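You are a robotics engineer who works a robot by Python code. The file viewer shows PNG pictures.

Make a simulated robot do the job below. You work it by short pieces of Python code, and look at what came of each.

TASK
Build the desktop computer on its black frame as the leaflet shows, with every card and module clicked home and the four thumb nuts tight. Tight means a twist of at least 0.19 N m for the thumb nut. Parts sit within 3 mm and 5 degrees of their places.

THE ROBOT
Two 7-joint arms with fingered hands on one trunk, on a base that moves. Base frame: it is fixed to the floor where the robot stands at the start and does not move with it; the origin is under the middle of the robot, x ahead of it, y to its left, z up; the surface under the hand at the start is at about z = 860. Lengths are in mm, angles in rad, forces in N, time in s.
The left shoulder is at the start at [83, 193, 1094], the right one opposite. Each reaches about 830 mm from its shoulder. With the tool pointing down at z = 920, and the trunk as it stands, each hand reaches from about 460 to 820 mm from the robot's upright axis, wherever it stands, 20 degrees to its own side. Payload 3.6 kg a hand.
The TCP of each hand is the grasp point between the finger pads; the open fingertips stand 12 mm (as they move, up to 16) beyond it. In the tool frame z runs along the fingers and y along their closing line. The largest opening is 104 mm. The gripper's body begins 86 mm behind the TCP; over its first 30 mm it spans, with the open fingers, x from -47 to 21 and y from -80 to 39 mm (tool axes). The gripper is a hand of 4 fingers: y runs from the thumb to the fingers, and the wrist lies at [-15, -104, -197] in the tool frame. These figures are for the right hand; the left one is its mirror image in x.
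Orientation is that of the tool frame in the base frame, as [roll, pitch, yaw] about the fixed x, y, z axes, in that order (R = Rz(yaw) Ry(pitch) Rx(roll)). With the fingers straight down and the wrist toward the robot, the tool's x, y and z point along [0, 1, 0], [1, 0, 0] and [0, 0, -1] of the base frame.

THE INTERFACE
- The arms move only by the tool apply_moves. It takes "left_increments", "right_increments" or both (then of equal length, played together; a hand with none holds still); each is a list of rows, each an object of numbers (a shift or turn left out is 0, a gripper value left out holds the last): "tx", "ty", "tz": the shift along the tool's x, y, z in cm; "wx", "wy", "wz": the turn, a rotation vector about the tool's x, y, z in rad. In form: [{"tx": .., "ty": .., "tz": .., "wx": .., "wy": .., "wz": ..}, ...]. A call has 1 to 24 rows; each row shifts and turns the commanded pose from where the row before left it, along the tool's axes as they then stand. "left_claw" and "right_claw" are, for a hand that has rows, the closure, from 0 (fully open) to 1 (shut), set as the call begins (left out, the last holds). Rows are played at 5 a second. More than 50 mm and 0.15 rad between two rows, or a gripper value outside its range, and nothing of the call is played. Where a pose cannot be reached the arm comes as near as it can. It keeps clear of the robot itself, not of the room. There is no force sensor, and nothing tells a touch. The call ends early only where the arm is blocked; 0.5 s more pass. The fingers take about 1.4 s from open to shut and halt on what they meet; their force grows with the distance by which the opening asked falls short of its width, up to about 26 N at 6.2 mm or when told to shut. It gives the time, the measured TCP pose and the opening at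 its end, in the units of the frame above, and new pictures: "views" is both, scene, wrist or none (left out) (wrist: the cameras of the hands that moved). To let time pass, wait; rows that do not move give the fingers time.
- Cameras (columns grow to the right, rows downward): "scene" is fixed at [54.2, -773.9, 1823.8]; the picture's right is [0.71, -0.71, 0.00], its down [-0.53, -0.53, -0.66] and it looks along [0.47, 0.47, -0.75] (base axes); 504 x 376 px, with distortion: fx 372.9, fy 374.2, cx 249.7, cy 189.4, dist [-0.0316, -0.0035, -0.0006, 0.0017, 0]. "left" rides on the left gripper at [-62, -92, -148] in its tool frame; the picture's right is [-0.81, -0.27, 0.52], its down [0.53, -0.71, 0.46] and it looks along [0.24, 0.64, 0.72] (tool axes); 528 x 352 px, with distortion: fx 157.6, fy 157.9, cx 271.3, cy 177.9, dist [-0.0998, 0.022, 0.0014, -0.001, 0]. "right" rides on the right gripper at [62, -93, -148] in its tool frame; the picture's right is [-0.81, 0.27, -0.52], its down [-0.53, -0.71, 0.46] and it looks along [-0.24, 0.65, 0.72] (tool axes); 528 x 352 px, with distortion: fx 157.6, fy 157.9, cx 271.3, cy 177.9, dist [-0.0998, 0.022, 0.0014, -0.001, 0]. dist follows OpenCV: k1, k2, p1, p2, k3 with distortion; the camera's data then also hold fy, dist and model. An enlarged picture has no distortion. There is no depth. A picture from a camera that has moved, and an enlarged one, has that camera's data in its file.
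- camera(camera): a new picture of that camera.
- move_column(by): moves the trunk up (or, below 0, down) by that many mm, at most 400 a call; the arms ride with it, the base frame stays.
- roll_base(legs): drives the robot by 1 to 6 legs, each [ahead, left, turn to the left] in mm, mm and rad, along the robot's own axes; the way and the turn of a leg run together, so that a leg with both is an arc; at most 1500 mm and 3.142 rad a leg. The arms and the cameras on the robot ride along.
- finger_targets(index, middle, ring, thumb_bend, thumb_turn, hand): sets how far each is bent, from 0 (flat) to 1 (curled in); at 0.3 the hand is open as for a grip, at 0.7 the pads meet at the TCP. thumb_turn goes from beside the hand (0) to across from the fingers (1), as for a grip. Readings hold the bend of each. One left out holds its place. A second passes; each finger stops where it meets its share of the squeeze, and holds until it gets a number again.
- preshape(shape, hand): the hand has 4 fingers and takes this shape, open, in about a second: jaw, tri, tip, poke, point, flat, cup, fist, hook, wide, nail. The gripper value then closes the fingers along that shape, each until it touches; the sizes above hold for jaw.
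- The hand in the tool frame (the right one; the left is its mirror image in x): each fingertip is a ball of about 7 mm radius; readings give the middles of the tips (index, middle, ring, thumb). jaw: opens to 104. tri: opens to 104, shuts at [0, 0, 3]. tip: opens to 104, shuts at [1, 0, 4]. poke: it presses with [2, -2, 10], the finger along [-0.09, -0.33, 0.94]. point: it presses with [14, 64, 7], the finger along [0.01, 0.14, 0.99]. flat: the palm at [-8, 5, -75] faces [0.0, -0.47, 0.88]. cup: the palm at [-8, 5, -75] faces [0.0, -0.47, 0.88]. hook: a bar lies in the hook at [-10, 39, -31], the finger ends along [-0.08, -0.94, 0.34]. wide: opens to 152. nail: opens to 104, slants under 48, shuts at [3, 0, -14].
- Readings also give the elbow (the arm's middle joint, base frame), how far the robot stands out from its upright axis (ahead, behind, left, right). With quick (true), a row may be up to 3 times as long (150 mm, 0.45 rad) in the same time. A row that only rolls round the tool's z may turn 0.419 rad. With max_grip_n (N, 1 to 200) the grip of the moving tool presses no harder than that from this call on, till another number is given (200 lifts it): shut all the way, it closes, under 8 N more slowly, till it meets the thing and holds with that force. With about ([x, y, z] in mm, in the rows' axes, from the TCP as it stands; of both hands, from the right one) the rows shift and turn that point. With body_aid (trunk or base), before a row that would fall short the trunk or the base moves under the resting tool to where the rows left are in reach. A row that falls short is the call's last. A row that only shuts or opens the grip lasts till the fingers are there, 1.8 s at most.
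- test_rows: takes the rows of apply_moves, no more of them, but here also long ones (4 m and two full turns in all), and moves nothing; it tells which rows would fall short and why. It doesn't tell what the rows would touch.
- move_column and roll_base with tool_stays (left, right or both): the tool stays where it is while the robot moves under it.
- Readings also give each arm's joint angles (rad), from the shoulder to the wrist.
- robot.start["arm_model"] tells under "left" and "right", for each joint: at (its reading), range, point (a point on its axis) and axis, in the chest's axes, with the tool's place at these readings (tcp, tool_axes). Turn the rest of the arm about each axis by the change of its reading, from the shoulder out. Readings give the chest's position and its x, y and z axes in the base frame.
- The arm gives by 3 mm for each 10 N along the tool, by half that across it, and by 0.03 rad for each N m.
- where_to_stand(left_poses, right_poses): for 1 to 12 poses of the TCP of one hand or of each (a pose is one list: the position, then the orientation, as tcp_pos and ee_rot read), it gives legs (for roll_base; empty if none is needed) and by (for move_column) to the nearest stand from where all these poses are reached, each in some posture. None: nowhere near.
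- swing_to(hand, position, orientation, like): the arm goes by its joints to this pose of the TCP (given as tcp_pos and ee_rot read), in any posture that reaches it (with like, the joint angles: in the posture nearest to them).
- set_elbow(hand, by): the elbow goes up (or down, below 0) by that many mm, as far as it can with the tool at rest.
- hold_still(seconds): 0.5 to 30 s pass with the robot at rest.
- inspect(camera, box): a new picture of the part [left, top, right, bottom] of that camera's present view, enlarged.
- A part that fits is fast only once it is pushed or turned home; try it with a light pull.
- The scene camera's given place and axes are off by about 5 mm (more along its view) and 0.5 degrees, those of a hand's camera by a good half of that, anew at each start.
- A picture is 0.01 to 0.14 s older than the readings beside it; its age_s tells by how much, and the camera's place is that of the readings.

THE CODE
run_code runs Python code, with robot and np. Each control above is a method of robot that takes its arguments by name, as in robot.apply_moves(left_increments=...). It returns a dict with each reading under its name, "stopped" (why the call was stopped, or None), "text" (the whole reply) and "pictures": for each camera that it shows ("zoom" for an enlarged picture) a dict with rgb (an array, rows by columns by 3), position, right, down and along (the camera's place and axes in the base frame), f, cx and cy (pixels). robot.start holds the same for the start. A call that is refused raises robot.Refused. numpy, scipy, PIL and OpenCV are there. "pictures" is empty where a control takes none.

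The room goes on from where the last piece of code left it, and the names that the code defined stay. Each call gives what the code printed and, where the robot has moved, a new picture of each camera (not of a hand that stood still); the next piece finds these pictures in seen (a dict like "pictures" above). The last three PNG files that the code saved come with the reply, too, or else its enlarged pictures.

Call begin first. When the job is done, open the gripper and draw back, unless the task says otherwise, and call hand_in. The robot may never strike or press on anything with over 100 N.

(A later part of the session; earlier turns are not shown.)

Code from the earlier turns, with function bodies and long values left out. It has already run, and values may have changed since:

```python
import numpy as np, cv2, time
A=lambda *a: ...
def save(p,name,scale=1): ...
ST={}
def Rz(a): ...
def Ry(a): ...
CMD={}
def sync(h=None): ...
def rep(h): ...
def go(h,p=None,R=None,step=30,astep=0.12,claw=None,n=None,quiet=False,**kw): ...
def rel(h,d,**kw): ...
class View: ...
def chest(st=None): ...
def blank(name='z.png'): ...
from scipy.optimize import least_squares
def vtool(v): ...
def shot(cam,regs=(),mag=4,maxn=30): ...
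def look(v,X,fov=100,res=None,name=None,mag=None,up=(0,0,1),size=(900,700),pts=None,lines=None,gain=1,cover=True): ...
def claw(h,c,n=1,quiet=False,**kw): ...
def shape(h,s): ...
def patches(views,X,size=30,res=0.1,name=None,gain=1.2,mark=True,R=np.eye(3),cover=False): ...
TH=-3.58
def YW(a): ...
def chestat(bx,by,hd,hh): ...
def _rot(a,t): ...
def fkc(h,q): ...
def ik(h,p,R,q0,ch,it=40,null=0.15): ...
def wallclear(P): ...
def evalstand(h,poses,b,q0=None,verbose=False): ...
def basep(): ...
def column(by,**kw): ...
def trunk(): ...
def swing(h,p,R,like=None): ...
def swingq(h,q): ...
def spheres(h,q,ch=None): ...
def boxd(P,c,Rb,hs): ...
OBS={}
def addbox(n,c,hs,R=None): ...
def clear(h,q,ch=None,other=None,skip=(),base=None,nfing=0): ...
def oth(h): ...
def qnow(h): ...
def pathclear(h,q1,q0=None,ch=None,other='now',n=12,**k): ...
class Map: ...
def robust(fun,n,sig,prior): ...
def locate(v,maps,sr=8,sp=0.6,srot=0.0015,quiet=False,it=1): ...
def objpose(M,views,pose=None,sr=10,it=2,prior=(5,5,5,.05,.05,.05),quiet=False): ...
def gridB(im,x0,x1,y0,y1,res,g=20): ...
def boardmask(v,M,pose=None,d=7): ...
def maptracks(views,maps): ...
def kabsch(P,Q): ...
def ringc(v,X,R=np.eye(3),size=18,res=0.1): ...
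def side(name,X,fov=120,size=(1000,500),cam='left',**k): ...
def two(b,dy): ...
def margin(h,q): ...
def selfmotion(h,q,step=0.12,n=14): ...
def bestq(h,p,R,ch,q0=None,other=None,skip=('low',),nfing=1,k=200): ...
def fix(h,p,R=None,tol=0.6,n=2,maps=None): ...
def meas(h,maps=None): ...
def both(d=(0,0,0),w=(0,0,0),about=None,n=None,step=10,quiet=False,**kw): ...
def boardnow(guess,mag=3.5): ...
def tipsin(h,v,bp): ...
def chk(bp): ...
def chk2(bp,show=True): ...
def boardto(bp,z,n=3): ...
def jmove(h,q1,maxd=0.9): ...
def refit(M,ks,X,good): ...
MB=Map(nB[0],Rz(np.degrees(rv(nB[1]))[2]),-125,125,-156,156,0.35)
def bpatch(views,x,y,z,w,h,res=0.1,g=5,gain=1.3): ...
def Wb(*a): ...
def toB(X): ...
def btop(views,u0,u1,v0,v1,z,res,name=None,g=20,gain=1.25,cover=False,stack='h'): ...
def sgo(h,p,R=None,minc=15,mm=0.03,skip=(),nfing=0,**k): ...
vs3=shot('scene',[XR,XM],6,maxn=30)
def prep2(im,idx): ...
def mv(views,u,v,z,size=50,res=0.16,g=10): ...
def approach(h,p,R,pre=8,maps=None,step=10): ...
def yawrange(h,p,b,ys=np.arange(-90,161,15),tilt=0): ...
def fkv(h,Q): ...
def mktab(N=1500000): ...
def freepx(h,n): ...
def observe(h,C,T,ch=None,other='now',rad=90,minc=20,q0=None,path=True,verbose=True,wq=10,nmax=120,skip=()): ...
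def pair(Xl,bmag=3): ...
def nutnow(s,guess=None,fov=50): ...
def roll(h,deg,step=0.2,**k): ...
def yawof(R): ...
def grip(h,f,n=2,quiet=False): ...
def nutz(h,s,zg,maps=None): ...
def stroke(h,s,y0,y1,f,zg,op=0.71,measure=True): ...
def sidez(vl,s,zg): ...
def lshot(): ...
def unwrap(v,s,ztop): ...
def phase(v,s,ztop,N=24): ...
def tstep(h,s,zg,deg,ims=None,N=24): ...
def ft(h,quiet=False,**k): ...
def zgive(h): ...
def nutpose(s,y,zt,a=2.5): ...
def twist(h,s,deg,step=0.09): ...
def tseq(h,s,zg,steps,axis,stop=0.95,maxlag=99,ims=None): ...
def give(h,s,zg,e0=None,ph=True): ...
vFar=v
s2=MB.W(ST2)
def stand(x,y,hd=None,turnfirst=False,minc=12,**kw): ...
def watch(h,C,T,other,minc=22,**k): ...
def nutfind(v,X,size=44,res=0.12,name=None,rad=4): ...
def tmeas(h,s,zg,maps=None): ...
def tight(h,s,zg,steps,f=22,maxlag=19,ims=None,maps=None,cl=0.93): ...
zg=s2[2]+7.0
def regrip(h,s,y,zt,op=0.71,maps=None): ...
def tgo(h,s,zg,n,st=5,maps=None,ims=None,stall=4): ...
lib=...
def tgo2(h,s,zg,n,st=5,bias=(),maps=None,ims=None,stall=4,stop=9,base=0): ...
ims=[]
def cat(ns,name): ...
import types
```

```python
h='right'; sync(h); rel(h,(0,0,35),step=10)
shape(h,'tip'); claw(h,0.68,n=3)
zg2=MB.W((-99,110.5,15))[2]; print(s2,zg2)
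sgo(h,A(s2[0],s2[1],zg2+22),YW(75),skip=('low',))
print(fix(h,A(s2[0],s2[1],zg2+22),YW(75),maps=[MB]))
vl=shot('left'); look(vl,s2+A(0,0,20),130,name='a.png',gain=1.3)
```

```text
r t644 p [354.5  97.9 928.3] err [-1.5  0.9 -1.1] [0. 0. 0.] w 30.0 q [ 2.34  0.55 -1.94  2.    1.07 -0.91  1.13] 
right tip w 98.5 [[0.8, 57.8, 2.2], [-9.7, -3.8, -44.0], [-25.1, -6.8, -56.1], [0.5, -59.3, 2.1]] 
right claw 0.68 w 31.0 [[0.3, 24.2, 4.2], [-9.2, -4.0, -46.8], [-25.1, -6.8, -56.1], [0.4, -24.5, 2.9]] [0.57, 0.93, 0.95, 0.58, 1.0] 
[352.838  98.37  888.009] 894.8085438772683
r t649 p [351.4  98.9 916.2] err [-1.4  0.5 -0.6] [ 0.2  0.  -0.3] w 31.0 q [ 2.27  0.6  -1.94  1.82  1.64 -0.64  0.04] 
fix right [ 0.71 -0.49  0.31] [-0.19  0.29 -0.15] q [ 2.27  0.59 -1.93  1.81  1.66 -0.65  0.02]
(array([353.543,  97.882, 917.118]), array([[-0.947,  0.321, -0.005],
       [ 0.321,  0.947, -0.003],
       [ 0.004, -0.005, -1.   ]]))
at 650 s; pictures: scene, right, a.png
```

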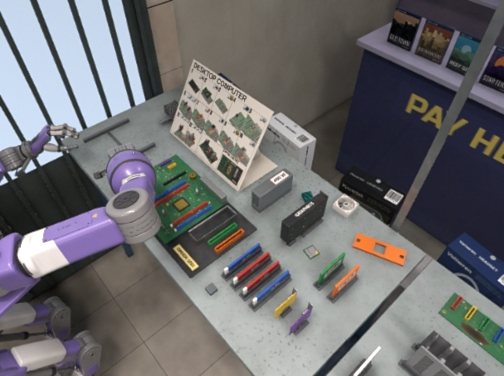

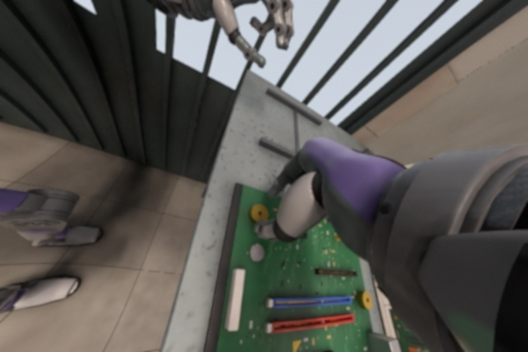

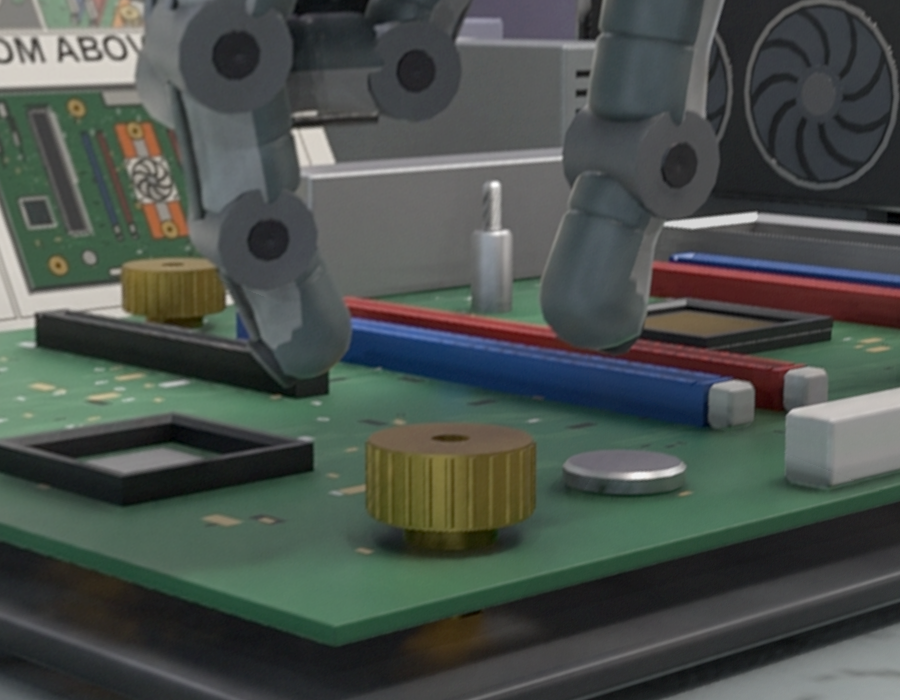

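```python
claw(h,0.71,quiet=True)
P=A(s2[0],s2[1],zg2-0.3)
go(h,P+A(0,0,12),YW(62),quiet=True); approach(h,P,YW(62),pre=8,maps=[MB])
base=np.mean([tmeas(h,s2,zg2)[1] for i in range(2)]); print('base',base)
claw(h,0.95,max_grip_n=200,n=4); claw(h,0.95,n=3)
D,Y=tgo2(h,s2,zg2,6,st=5,base=base,stall=4)
vl=shot('left'); look(vl,s2+A(0,0,10),90,name='a.png',gain=1.3)
```

```text
fix right [-0.35 -0.04  0.11] [ 0.08  0.09 -0.01] q [ 2.31  0.59 -1.99  1.9   1.32 -0.64  0.54]
r t653 p [353.2  99.9 896.5] err [-0.4  2.   1.3] [-0.   0.2 -0.1] w 29.1 q [ 2.3   0.58 -1.99  1.9   1.3  -0.64  0.55] 
base -0.06688483948033763
right claw 0.95 w 16.9 [[0.7, 14.3, 3.0], [-8.1, -2.4, -57.9], [-25.0, -5.0, -65.2], [1.0, -16.8, 2.4]] [0.64, 1.0, 1.0, 0.62, 1.0] 
right claw 0.95 w 16.6 [[0.7, 14.3, 3.0], [-8.2, -2.3, -57.7], [-25.0, -3.6, -65.9], [1.0, -16.8, 2.4]] [0.64, 1.0, 1.0, 0.62, 1.0] 
 yaw 57 step 1.1 nut 1.1 lag 3.9 give 0.45 tool [3.  0.3] w 16.8 [[1, 14, 3], [-8, -2, -58], [-1, -17, 3]]
 yaw 52 step 0.1 nut 1.2 lag 8.8 give 0.71 tool [3.4 0.2] w 16.7 [[1, 14, 3], [-8, -2, -58], [-1, -16, 3]]
 yaw 47 step 0.3 nut 1.5 lag 13.5 give 0.70 tool [3.9 0.2] w 16.6 [[2, 15, 3], [-8, -2, -58], [-4, -16, 2]]
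 yaw 42 step 0.3 nut 1.8 lag 18.2 give 0.88 tool [4.2 0. ] w 16.5 [[2, 15, 3], [-8, -2, -58], [-4, -16, 2]]
 yaw 37 step 2.6 nut 4.4 lag 20.6 give 0.73 tool [4.2 0. ] w 16.6 [[2, 14, 5], [-8, -2, -58], [-3, -18, 3]]
mean give of last 5: 0.69 deg = 0.40 N m
at 658 s; pictures: scene, right, a.png
```

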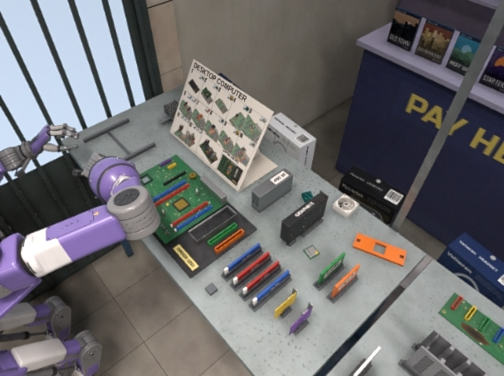

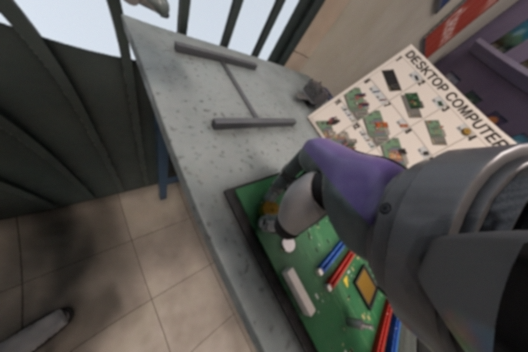

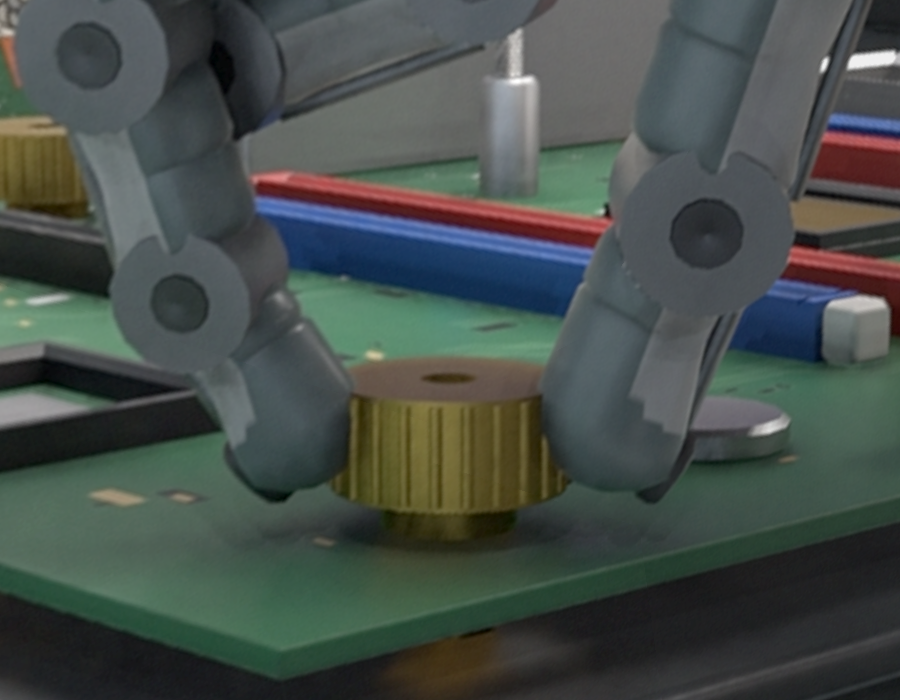

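```python
claw(h,0.71,quiet=True); roll(h,25,0.3)
P=A(s2[0],s2[1],zg2-0.3); R=YW(62)
fix(h,P+R@A(-0.7,0.5,0),R,maps=[MB],n=3,tol=0.5)
base=np.mean([tmeas(h,s2,zg2)[1] for i in range(1)]); print('base',base)
claw(h,0.95,max_grip_n=200,n=4); claw(h,0.95,n=3)
D,Y=tgo2(h,s2,zg2,7,st=5,base=base,stall=5)
```

```text
fix right [0.05 0.76 0.06] [-0.23  0.11  0.02] q [ 2.28  0.57 -2.    1.88  1.3  -0.63  0.55]
base -0.03761047165727405
right claw 0.95 w 17.7 [[1.1, 14.7, 4.0], [-7.3, -1.8, -59.4], [-25.3, -4.7, -65.3], [0.0, -16.8, 3.9]] [0.64, 1.0, 1.0, 0.62, 1.0] 
right claw 0.95 w 17.7 [[1.1, 14.7, 4.0], [-7.3, -1.8, -59.4], [-25.8, -4.4, -65.8], [0.0, -16.8, 3.9]] [0.64, 1.0, 1.0, 0.62, 1.0] 
 yaw 57 step 0.9 nut 0.9 lag 4.1 give 0.09 tool [-0.2  0.9] w 17.3 [[1, 15, 4], [-7, -2, -59], [-2, -17, 3]]
 yaw 52 step 1.0 nut 1.9 lag 8.1 give 0.11 tool [0.4 0.7] w 17.4 [[1, 15, 4], [-7, -2, -59], [-3, -17, 2]]
 yaw 47 step 2.0 nut 3.8 lag 11.2 give 0.37 tool [0.  1.1] w 17.3 [[1, 15, 4], [-7, -2, -59], [-3, -17, 2]]
 yaw 42 step -1.4 nut 2.5 lag 17.5 give 0.34 tool [-3.8  1.4] w 16.9 [[0, 14, 3], [-8, -3, -59], [-1, -17, 3]]
 yaw 37 step -1.7 nut 0.7 lag 24.3 give 0.49 tool [-3.   1.4] w 16.8 [[0, 15, 3], [-8, -3, -59], [-3, -17, 2]]
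 yaw 32 step 1.1 nut 1.9 lag 28.1 give 0.59 tool [-1.1  1.2] w 16.9 [[0, 15, 3], [-8, -2, -58], [0, -18, 2]]
mean give of last 5: 0.38 deg = 0.22 N m
at 669 s; pictures: scene, right, 2922_zoom.png, 2923_zoom.png, 2924_zoom.png
```

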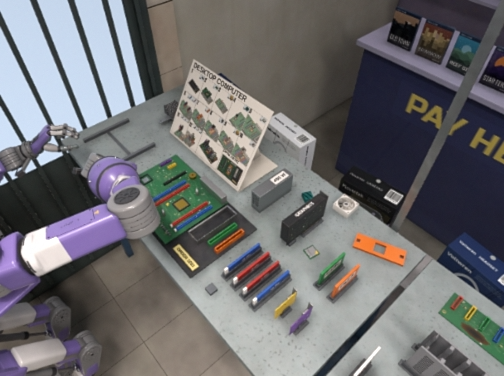

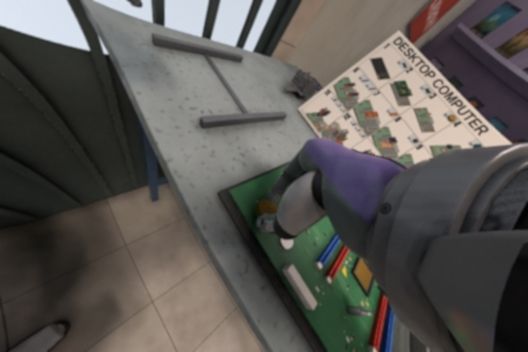

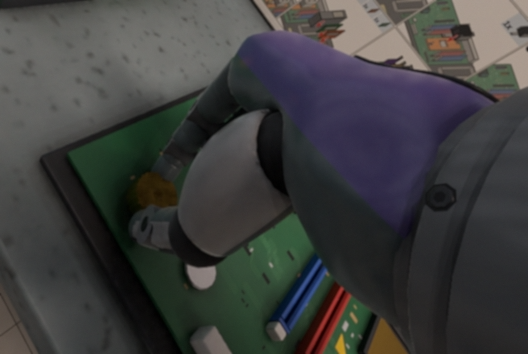

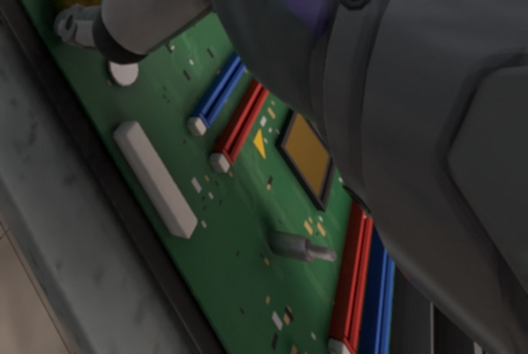

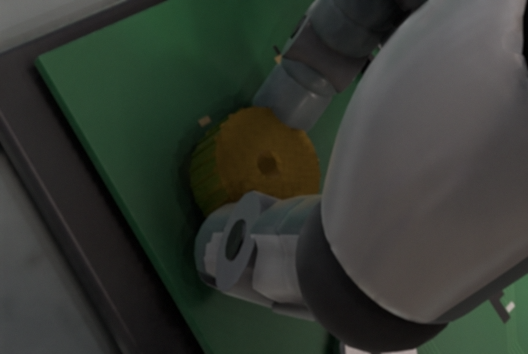

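```python
claw(h,0.69,quiet=True); sync(h); rel(h,(0,0,40),step=10); rel(h,(0,0,50))
shape(h,'tri'); claw(h,0.55,n=2)
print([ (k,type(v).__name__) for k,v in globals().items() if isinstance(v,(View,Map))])
for k in ['vFar','vs3','vr3','vfar']:
    v=globals()[k]; print(k,v.cam,v.P[0].round(),len(v.tiles))
btop([vFar,vs3],560,900,-680,-170,870,0.55,name='a.png',g=50)
```

```text
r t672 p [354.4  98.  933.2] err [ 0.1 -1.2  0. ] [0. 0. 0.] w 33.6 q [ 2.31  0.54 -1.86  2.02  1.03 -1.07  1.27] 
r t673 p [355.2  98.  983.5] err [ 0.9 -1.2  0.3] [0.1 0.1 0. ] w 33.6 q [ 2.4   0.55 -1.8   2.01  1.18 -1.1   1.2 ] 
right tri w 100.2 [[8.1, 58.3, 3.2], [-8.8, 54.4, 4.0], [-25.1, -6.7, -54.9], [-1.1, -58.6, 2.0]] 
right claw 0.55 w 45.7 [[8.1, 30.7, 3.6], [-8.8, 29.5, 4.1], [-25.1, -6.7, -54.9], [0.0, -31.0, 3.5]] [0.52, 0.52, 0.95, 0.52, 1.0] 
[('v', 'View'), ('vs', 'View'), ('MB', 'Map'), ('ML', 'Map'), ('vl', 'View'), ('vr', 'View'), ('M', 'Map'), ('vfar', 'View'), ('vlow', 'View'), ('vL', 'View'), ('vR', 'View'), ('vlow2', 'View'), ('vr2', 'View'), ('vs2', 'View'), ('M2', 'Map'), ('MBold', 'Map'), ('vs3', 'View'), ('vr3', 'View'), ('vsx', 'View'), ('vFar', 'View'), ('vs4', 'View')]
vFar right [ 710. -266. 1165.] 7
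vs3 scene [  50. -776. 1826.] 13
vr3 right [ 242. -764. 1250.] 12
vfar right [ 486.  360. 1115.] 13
at 676 s; pictures: scene, right, a.png
```

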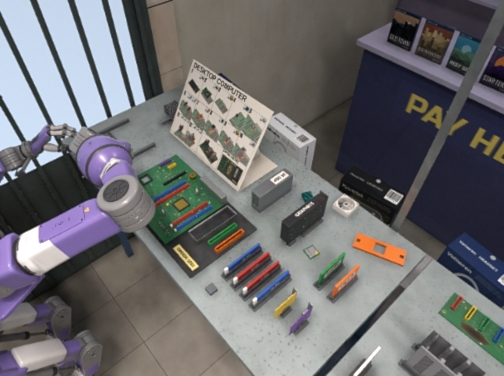

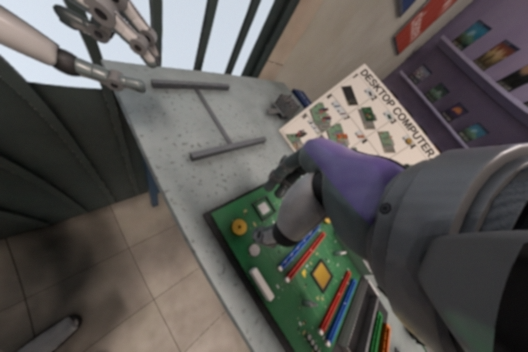

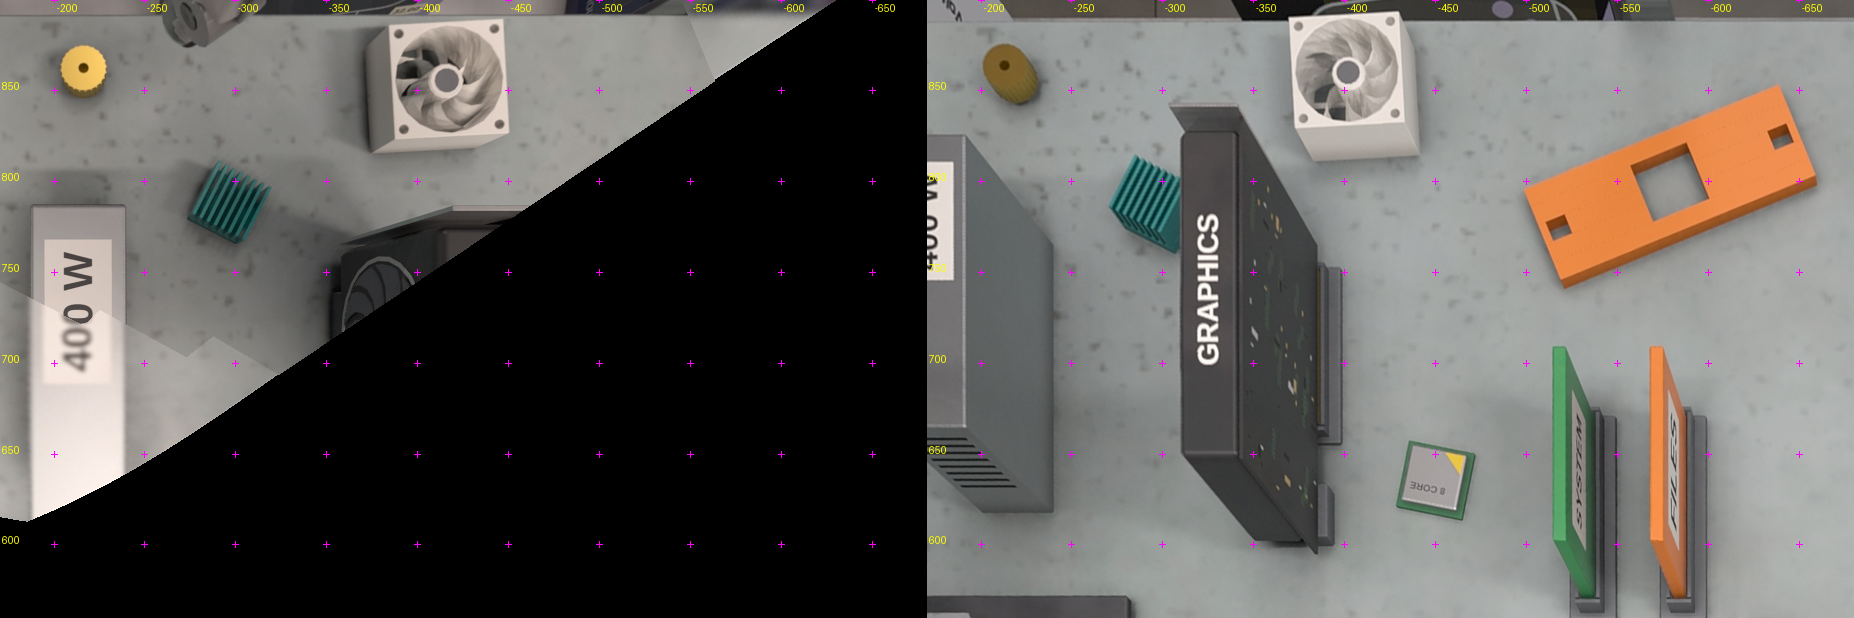

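```python
def abox(n,u0,u1,v0,v1,z1,z0=860): addbox(n,Wb((u0+u1)/2,(v0+v1)/2,(z0+z1)/2),((u1-u0)/2,(v1-v0)/2,(z1-z0)/2))
abox('psu',620,772,-237,-195,933); abox('gpu',596,782,-390,-353,965); abox('drives',563,677,-590,-523,936); abox('cards',408,492,-580,-512,937)
abox('ram',392,527,-463,-337,900)
print({k:(v[0].round(),v[2]) for k,v in OBS.items()})
def stands(h,poses,xs,ys,hds,hhs,q0=None,top=6,skip=('low',),nfing=1):
    out=[]
    for x in xs:
      for y in ys:
        for hd in hds:
          for hh in hhs:
            ch=chestat(x,y,hd,hh); q=qnow(h) if q0 is None else q0; ms=[];cs=[];qs=[]
            for p,R in poses:
                q,m,_=ik(h,p,R,q,ch,it=22); ms.append(m); qs.append(q)
                if m<0: break
                cs.append(clear(h,q,ch,skip=skip,nfing=nfing))
            if min(ms)>0: out.append((min(min(ms)*150,min(cs)[0]),(x,y,hd,hh),min(ms),min(cs),qs))
    out.sort(key=lambda t:-t[0])
    for o in out[:top]: print('%.0f'%o[0],o[1],'m%.2f'%o[2],'clr %.0f %s'%o[3],o[4][0].round(2))
    return out
Ps=Wb(786,-295,877)
o=stands('right',[(Ps,YW(-27)),(Ps+A(0,0,130),YW(-27))],[20,60],[-400,-300,-200,-100],[-20,-4,15],[50,120],top=8)
Pp=MB.W((-30.7,114.3,20))
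o=stands('right',[(Pp,YW(0)),(Pp+A(0,0,80),YW(0))],[-200,-120,-40],[0,80,160],[-20,-4,15],[50,120],top=8)
print(ST['left_elbow'],ST['stands out'])
```

```text
{'table': (array([ 553., -536.,  838.]), array([ 305., 1060.,   25.])), 'leaflet': (array([709.,  45., 997.]), array([212., 152.,   4.])), 'low': (array([580., -96., 882.]), array([270., 600.,  20.])), 'psu': (array([ 681., -259.,  896.]), array([76. , 21. , 36.5])), 'gpu': (array([ 664., -414.,  912.]), array([93. , 18.5, 52.5])), 'drives': (array([ 584., -594.,  898.]), array([57. , 33.5, 38. ])), 'cooler': (array([725., 322., 895.]), array([45., 32., 35.])), 'pole': (array([ 860., -620., 1200.]), array([ 25.,  25., 800.])), 'cage': (array([  560., -1000.,   940.]), array([110., 170.,  90.])), 'bench2': (array([ 450., -850.,  900.]), array([200.,  90.,  45.])), 'cards': (array([ 415., -573.,  898.]), array([42. , 34. , 38.5])), 'ram': (array([ 434., -428.,  880.]), array([67.5, 63. , 20. ]))}
4 (60, -200, 15, 50) m0.47 clr 4 gpu [ 2.07  0.81 -1.75  1.43  0.92 -1.32  1.57]
4 (60, -100, -4, 50) m0.60 clr 4 gpu [ 2.03  0.44 -1.7   1.05  0.98 -1.14  1.26]
4 (60, -200, 15, 120) m0.60 clr 4 gpu [ 1.82  0.71 -1.78  1.23  0.87 -1.17  1.59]
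4 (60, -200, -4, 50) m0.53 clr 4 gpu [ 2.03  0.23 -1.71  0.98  0.97 -1.23  1.39]
4 (20, -100, 15, 120) m0.51 clr 4 gpu [ 1.8   0.77 -1.76  0.96  0.98 -0.96  1.3 ]
4 (60, -300, 15, 50) m0.45 clr 4 gpu [ 2.08  0.55 -1.77  1.29  0.96 -1.39  1.67]
4 (60, -100, 15, 120) m0.70 clr 4 gpu [ 1.81  0.91 -1.77  1.25  0.88 -1.04  1.46]
4 (60, -100, 15, 50) m0.54 clr 4 gpu [ 2.05  1.02 -1.73  1.44  0.92 -1.21  1.4 ]
86 (-200, 160, -4, 50) m0.67 clr 86 table [ 2.09  0.39 -1.71  1.54  0.94 -1.21  1.31]
86 (-200, 80, 15, 120) m0.66 clr 86 table [ 1.87  0.6  -1.79  1.6   0.79 -1.22  1.56]
86 (-120, 160, -4, 120) m0.66 clr 86 table [ 1.86  0.46 -1.81  1.77  0.74 -1.23  1.55]
86 (-200, 160, -4, 120) m0.73 clr 86 table [ 1.85  0.33 -1.76  1.38  0.84 -1.08  1.31]
86 (-200, 0, 15, 120) m0.63 clr 86 table [ 1.86  0.36 -1.78  1.4   0.83 -1.25  1.59]
86 (-40, 160, -20, 120) m0.58 clr 86 table [ 1.85  0.19 -1.82  1.86  0.7  -1.3   1.59]
86 (-120, 80, -4, 120) m0.62 clr 86 table [ 1.86  0.22 -1.8   1.63  0.77 -1.29  1.61]
86 (-200, 160, 15, 120) m0.70 clr 86 table [ 1.86  0.83 -1.78  1.72  0.77 -1.15  1.49]
[-160.2, 479.7, 939.4] [574.0, 266.0, 501.0, 397.0]
at 676 s; pictures: none, as the robot has not moved
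```

```python
h='right'
sgo(h,(340,0,1050),YW(0),skip=())
column(50)
stand(-150,-150,5); stand(55,-150,5)
sgo(h,Wb(700,-295,1070),YW(-27))
sgo(h,Wb(786,-295,1020),YW(-27))
v1=shot(h); L1=look(v1,Wb(786,-305,880),200,name='a.png',size=(1000,800),gain=1.2)
```

```text
r t677 p [ 341.4   -3.2 1051. ] err [ 1.4 -3.2  1. ] [0.4 0.4 0.1] w 46.3 q [ 2.62  0.72 -1.78  2.15  1.34 -1.47  1.59] 
trunk 100.0 
base [-151.5   -151.5      5.042] t 680.9 out [548.0, 260.0, 513.0, 430.0] 
base [  47.6   -150.1      4.813] t 682.8 out [549.0, 260.0, 512.0, 431.0] 
r t685 p [ 679.2 -336.6 1070.6] err [-1.   1.5  0.6] [-0.3 -0.   0.3] w 46.3 q [ 2.03  0.74 -1.32  1.6   0.93 -1.71  1.34] 
r t687 p [ 766.  -343.6 1021.8] err [-0.  -0.1  1.8] [-0.1  0.3  0.3] w 46.3 q [ 1.97  0.55 -1.36  1.12  0.85 -1.45  1.16]
at 687 s; pictures: scene, right, left, a.png
```

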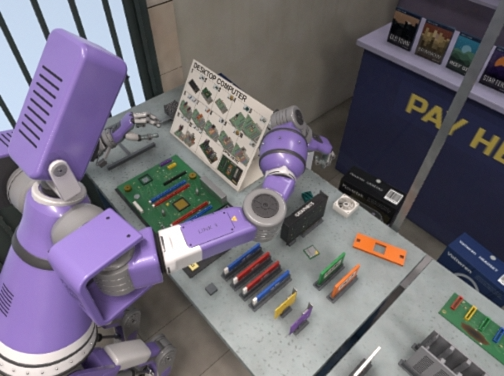

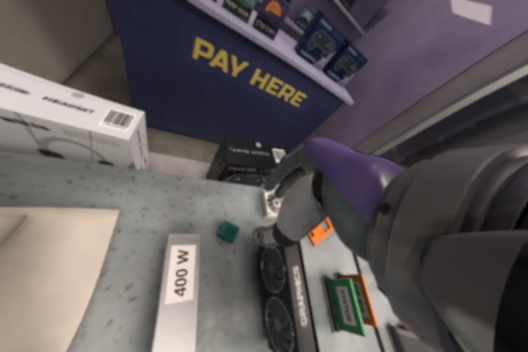

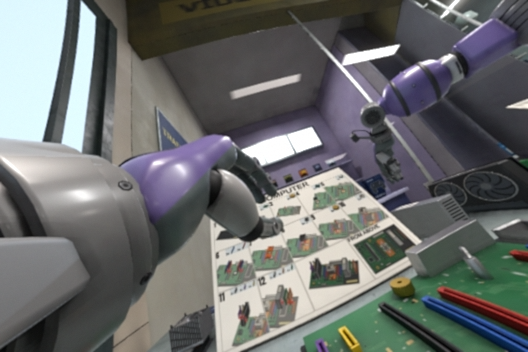

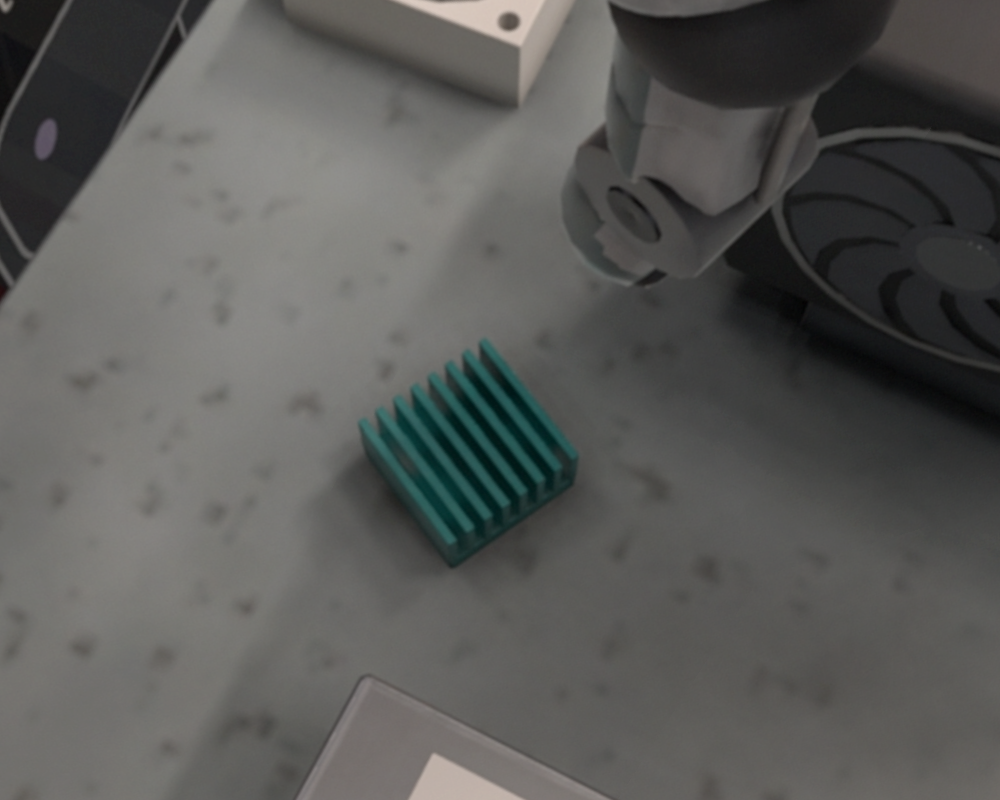

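```python
src='''
def wire(p,R,hs,z0=None):
    """edges of a box with centre p (or bottom centre, if z0 is 0) as polylines"""
    a,b,c=hs; zs=(-c,c) if z0 is None else (z0,z0+c)
    sq=lambda z:A([[a,b,z],[a,-b,z],[-a,-b,z],[-a,b,z],[a,b,z]])
    Ls=[sq(zs[0]),sq(zs[1])]+[A([[x,y,zs[0]],[x,y,zs[1]]]) for x in (a,-a) for y in (b,-b)]
    return [l@R.T+p for l in Ls]
def fitm(obs,par,model):
    """obs: ((view,n),key); par: name->(value,sd); model(d,key)->world point"""
    ks=list(par); x0=A([par[k][0] for k in ks]); sd=A([par[k][1] for k in ks])
    def f(x):
        d=dict(zip(ks,x0+x*sd)); r=[]
        for (v,n),key in obs:
            e=model(d,key)-v.P[0]; u=v.ray(n); r.append((e-u*(e@u))/0.25)
        return np.r_[np.ravel(r),x]
    o=least_squares(f,np.zeros(len(ks)),loss='soft_l1',f_scale=2); d=dict(zip(ks,x0+o.x*sd)); s=np.sqrt(np.diag(np.linalg.inv(o.jac.T@o.jac)))*sd
    print(' '.join('%s=%.2f(%.2f)'%(k,d[k],e) for k,e in zip(ks,s)),'| res',(np.linalg.norm(f(o.x)[:3*len(obs)].reshape(-1,3),axis=1)*0.25).round(2))
    return d
def boxm(d,key):
    return Wb(d['u'],d['v'],d['z'])+Rz(TH+d['yaw'])@A(key[0]*d['a']/2,key[1]*d['b']/2,key[2]*d['h'])
'''
open('lib25.py','w').write(src); exec(src)
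sgo(h,Wb(790,-285,945),YW(-27))
v2=shot(h); L2=look(v2,Wb(786,-305,880),130,name='a.png',size=(1000,800),gain=1.3)
vs5=shot('scene'); look(vs5,Wb(786,-305,930),330,name='b.png',size=(800,700),gain=1.2)
```

```text
Traceback (most recent call last):
  File "code121", line 23, in <module>
    sgo(h,Wb(790,-285,945),YW(-27))
    ~~~^^^^^^^^^^^^^^^^^^^^^^^^^^^^
RuntimeError: sgo: margin 0.58 clear 12 psu q [ 1.87  0.51 -1.44  1.06  0.82 -1.31  1.25]
at 687 s; pictures: none, as the robot has not moved
```

```python
src='''
WID={'left':None,'right':None}
def spheres(h,q,ch=None):
    c,C=ch or chest(); p,R,pts,_=fkc(h,q); p=C@p+c; R=C@R; pts=pts@C.T+c
    m=1 if h=='right' else -1; s,e,w=pts[1],pts[3],pts[5]; g=(WID[h] or max(ST[h+'_width'],30))/2
    Sx=[np.r_[s+(e-s)*t,62] for t in (0.45,0.72)]+[np.r_[e,76]]+[np.r_[e+(w-e)*t,r] for t,r in ((0.3,65),(0.55,84),(0.8,65))]+[np.r_[w,62]]
    for x,y,z,r in [(-15,-70,-150,45),(-12,-30,-108,40),(-12,12,-90,35),(0,-40-max(0,g-25)*0.3,-60,22),(-8,min(g+22,52),-40,26),(-3,g+10,-6,19),(0,-g-10,-6,16),(62,-93,-148,22)]:
        Sx.append(np.r_[p+R@A(m*x,y,z),r])
    return np.array(Sx)
'''
open('lib26.py','w').write(src); exec(src)
sgo(h,Wb(790,-288,948),YW(-27),minc=10)
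v2=shot(h); L2=look(v2,Wb(786,-305,880),130,name='a.png',size=(1000,800),gain=1.3)
vs5=shot('scene'); look(vs5,Wb(786,-305,930),330,name='b.png',size=(800,700),gain=1.2)
```

```text
r t688 p [ 769.7 -334.9  947.4] err [-0.8  1.9 -0.6] [-0.2 -0.   0.2] w 46.3 q [ 1.86  0.52 -1.42  1.08  0.8  -1.33  1.24]
at 688 s; pictures: scene, right, a.png, b.png
```

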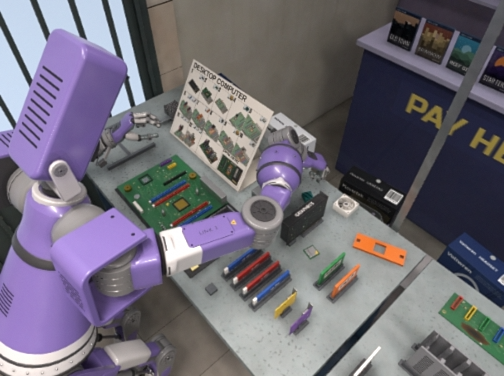

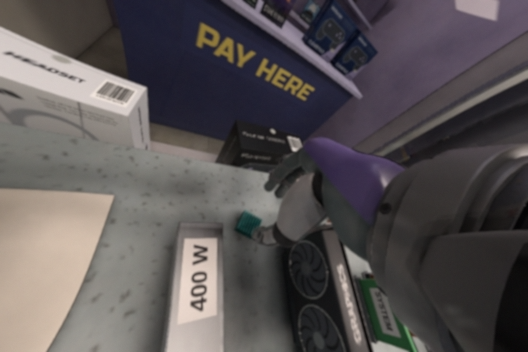

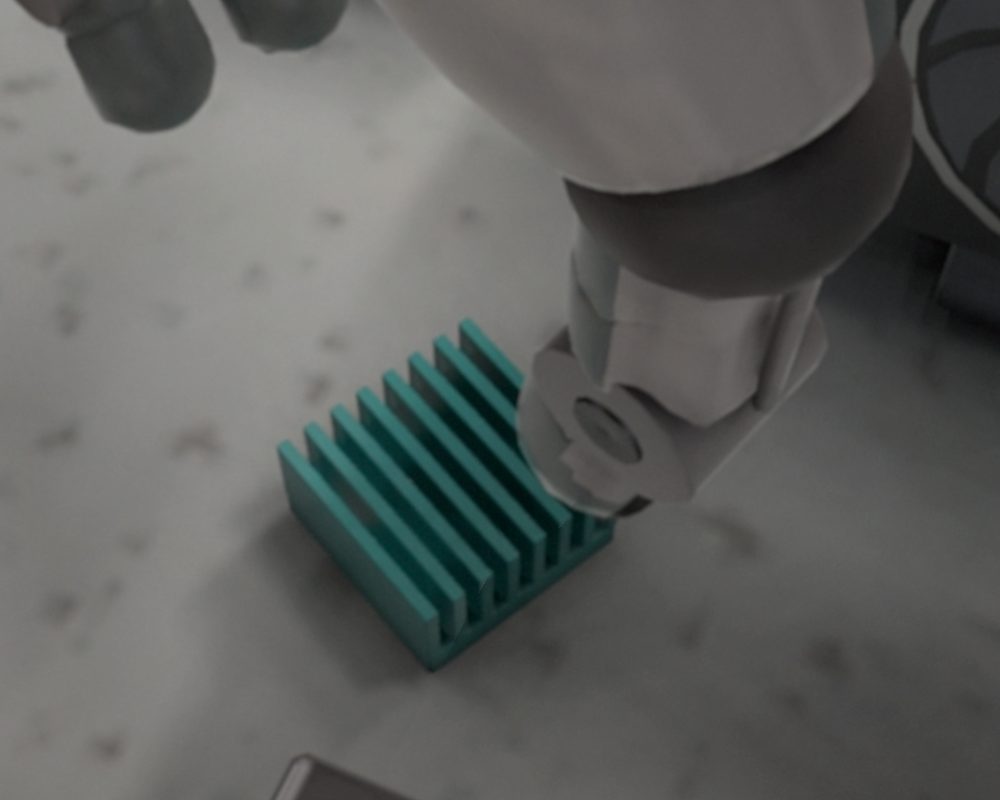

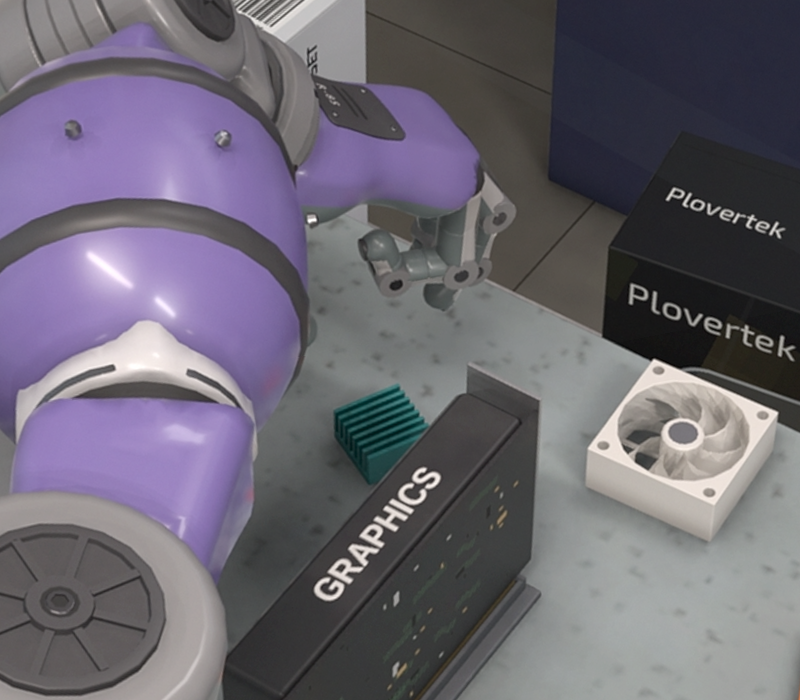

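```python
obs=[(L1.o(359,421),(1,1,1)),(L1.o(487,338),(1,-1,1)),(L1.o(579,456),(-1,-1,1)),(L1.o(450,543),(-1,1,1)),(L1.o(453,567),(-1,1,0)),(L1.o(574,484),(-1,-1,0)),
     (L2.o(277,447),(1,1,1)),(L2.o(470,318),(1,-1,1)),(L2.o(427,622),(-1,1,1)),(L2.o(433,671),(-1,1,0)),(L2.o(613,539),(-1,-1,0)),(L2.o(291,510),(1,1,0))]
d=fitm(obs,dict(u=(786,10),v=(-295,10),z=(860,1),yaw=(-27,5),a=(31,3),b=(31,3),h=(18,3)),boxm)
SK=d; pS=Wb(d['u'],d['v'],d['z']); RS=Rz(TH+d['yaw'])
L2.save('a.png',lines=wire(pS,RS,(d['a']/2,d['b']/2,d['h']),0)); blank('b.png')
```

```text
u=788.78(0.23) v=-296.00(0.39) z=858.56(0.95) yaw=-27.09(0.25) a=31.70(0.25) b=31.64(0.20) h=17.24(0.46) | res [0.38 0.47 0.4  0.44 0.64 0.14 0.61 0.2  0.44 0.33 0.5  0.64]
at 688 s; pictures: a.png, b.png
```

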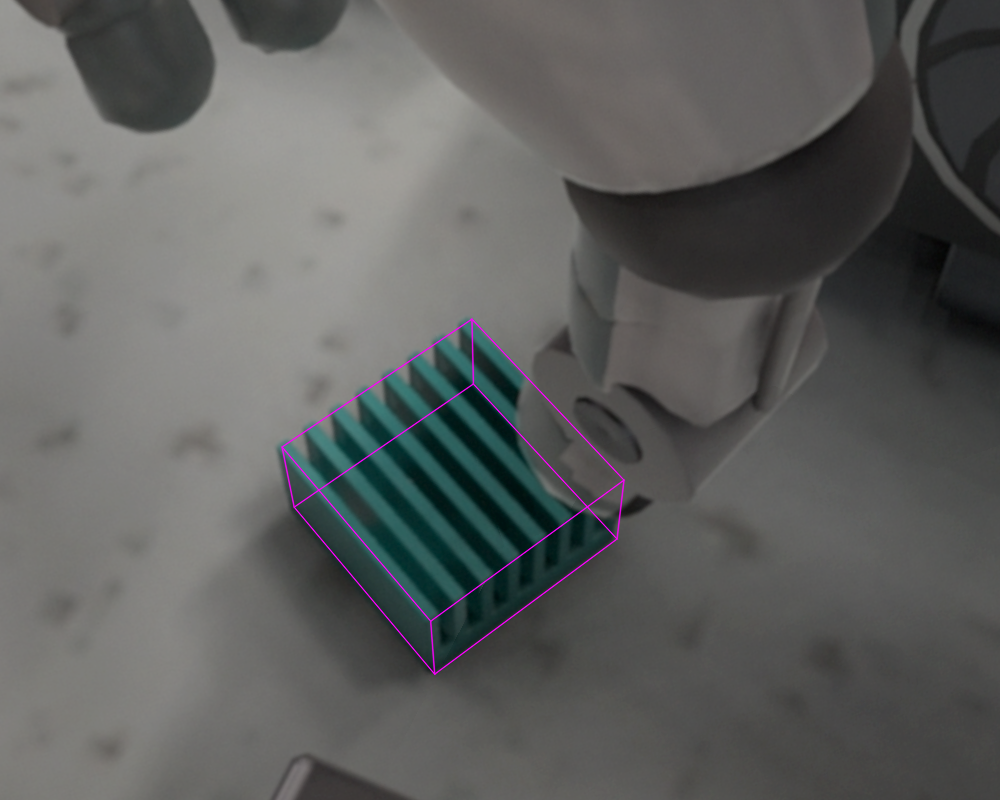

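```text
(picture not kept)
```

```python
d=fitm(obs[6:],dict(u=(786,10),v=(-295,10),z=(860,0.1),yaw=(-27,5),a=(31,3),b=(31,3),h=(17,1)),boxm)
SK=d; pS=Wb(d['u'],d['v'],d['z']); RS=Rz(TH+d['yaw'])
Rg=YW(d['yaw'])@Ry(-4); Pg=pS+A(0,0,16)+YW(d['yaw'])@A(0,1,0)
claw(h,0.56,quiet=True)
go(h,Pg+A(0,0,40),Rg,step=15); approach(h,Pg+A(0,0,0),Rg,pre=22)
v3=shot(h); L3=look(v3,pS+A(0,0,12),110,size=(900,700),gain=1.4); L3.save('a.png',lines=wire(pS,RS,(d['a']/2,d['b']/2,d['h']),0))
vs5=shot('scene'); look(vs5,Wb(786,-305,930),250,name='b.png',size=(800,700),gain=1.2)
```

```text
u=788.70(0.13) v=-295.04(0.17) z=860.00(0.10) yaw=-26.87(0.30) a=31.32(0.24) b=31.54(0.24) h=17.41(0.43) | res [0.23 0.17 0.18 0.48 0.17 0.18]
r t689 p [ 770.  -343.1  915. ] err [ 0.4  1.1 -1. ] [-0.2 -0.  -0.2] w 46.3 q [ 1.82  0.48 -1.44  1.    0.77 -1.31  1.21] 
fix right [ 0.12 -1.09  0.03] [ 0.12  0.15 -0.08] q [ 1.79  0.47 -1.44  0.97  0.76 -1.28  1.22]
r t692 p [ 769.  -344.2  875.3] err [-0.3  0.7  0.4] [-0.1 -0.  -0.2] w 46.3 q [ 1.76  0.45 -1.44  0.93  0.74 -1.24  1.23]
at 692 s; pictures: scene, right, a.png, b.png
```

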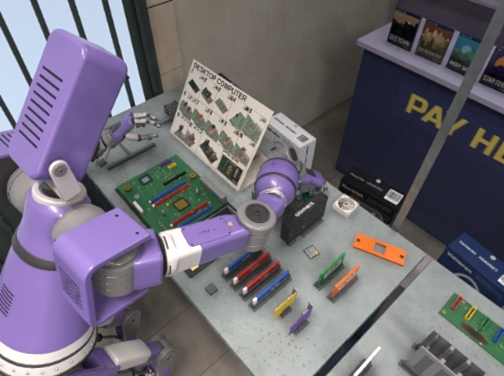

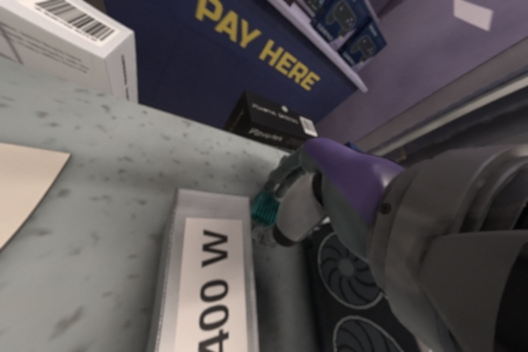

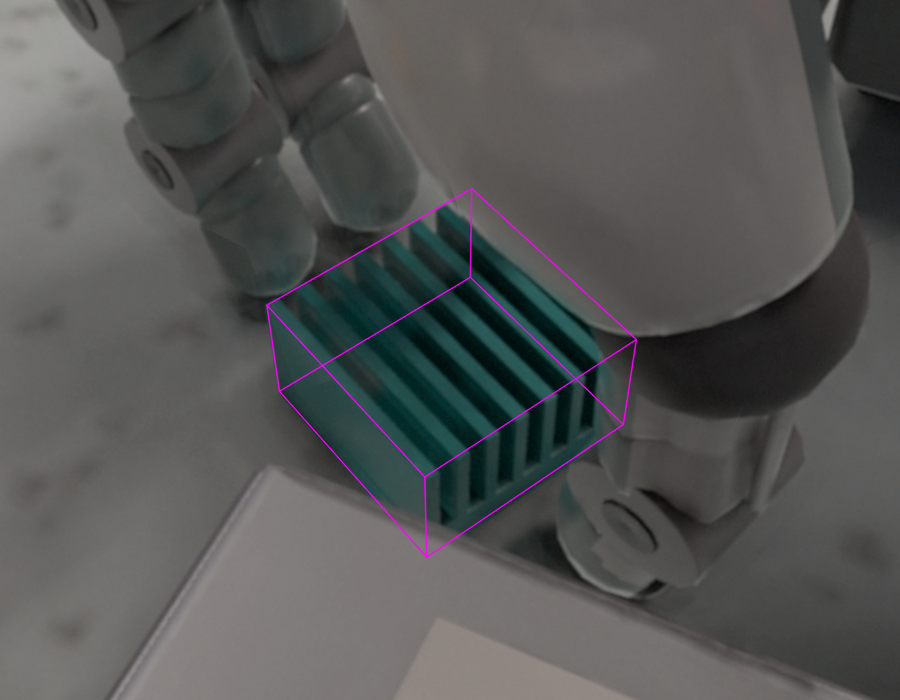

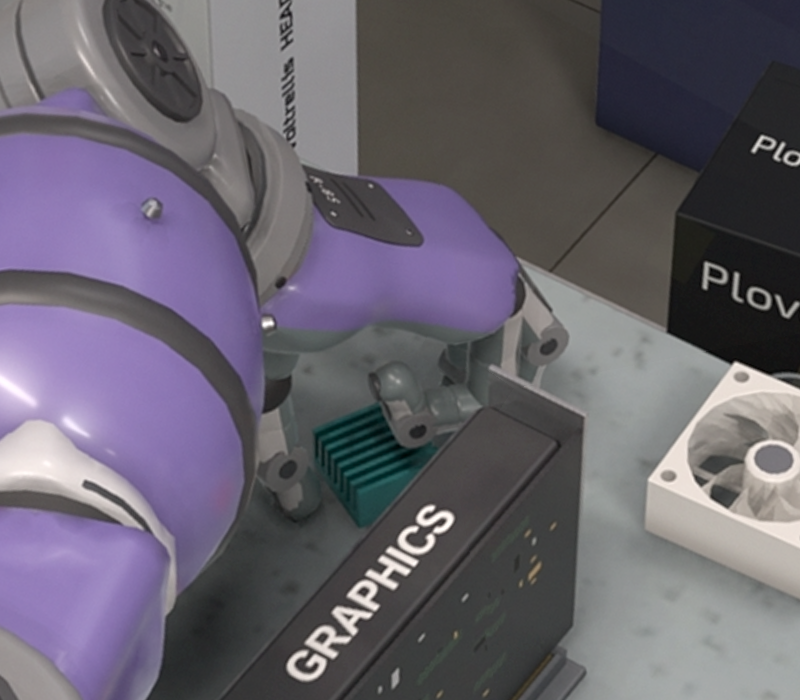

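```python
grip(h,12); pg,Rgm=meas(h)
rel(h,(0,0,16),step=8); rel(h,(0,0,150),step=25)
HELD=(Rgm.T@(pS-pg),Rgm.T@RS)
def heldpose(v,H=None):
    H=H or HELD; p,R=vtool(v); return p+R@H[0],R@H[1]
v4=shot(h); ph,Rh=heldpose(v4); L4=look(v4,ph+A(0,0,10),80,size=(1000,800),gain=1.4); L4.save('a.png',lines=wire(ph,Rh,(d['a']/2,d['b']/2,d['h']),0)); blank('b.png'); print(HELD[0],ST['right_fingertips'])
```

```text
right claw 1.0 w 26.3 [[8.5, 18.9, 3.9], [-9.0, 18.7, 4.1], [-25.7, -5.8, -64.2], [-0.3, -22.0, 3.2]] [0.61, 0.61, 1.0, 0.59, 1.0] 
r t695 p [ 768.6 -344.8  889.7] err [-0.7  0.1 -1.2] [-0.1  0.  -0.2] w 26.2 q [ 1.78  0.46 -1.43  0.96  0.74 -1.27  1.22] 
r t697 p [ 768.8 -343.4 1039.9] err [-0.5  1.5 -1. ] [ 0.1  0.  -0.3] w 26.2 q [ 2.02  0.49 -1.38  1.03  0.87 -1.5   1.1 ] 
[ 1.772 -0.675 15.222] [[8.5, 18.9, 3.9], [-9.0, 18.7, 4.1], [-24.9, -4.0, -65.8], [-0.3, -22.0, 3.2]]
at 697 s; pictures: scene, right, a.png, b.png
```

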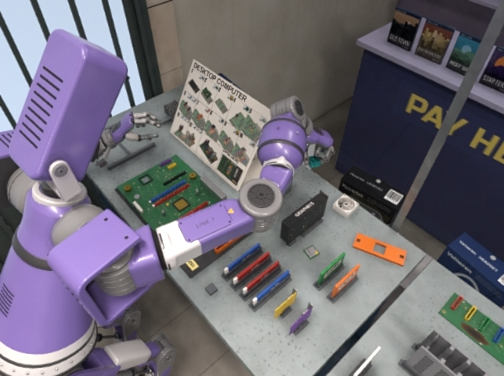

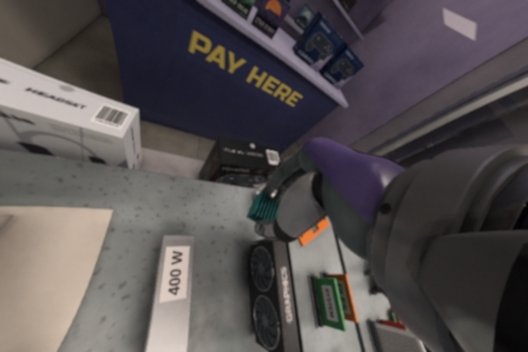

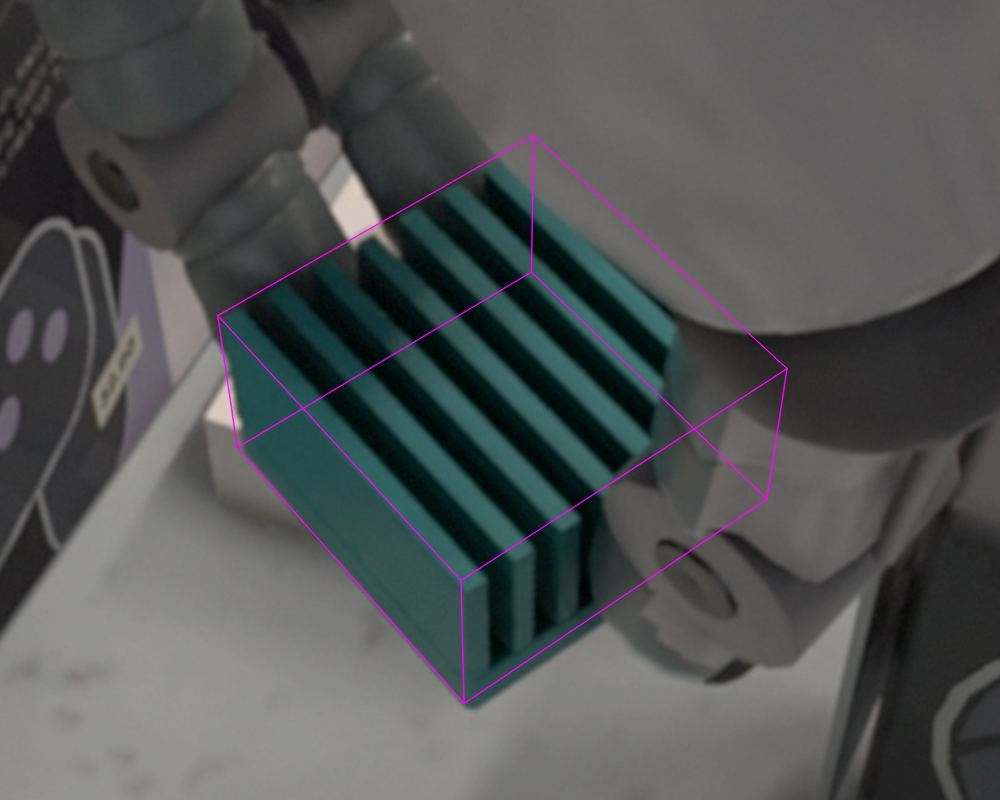

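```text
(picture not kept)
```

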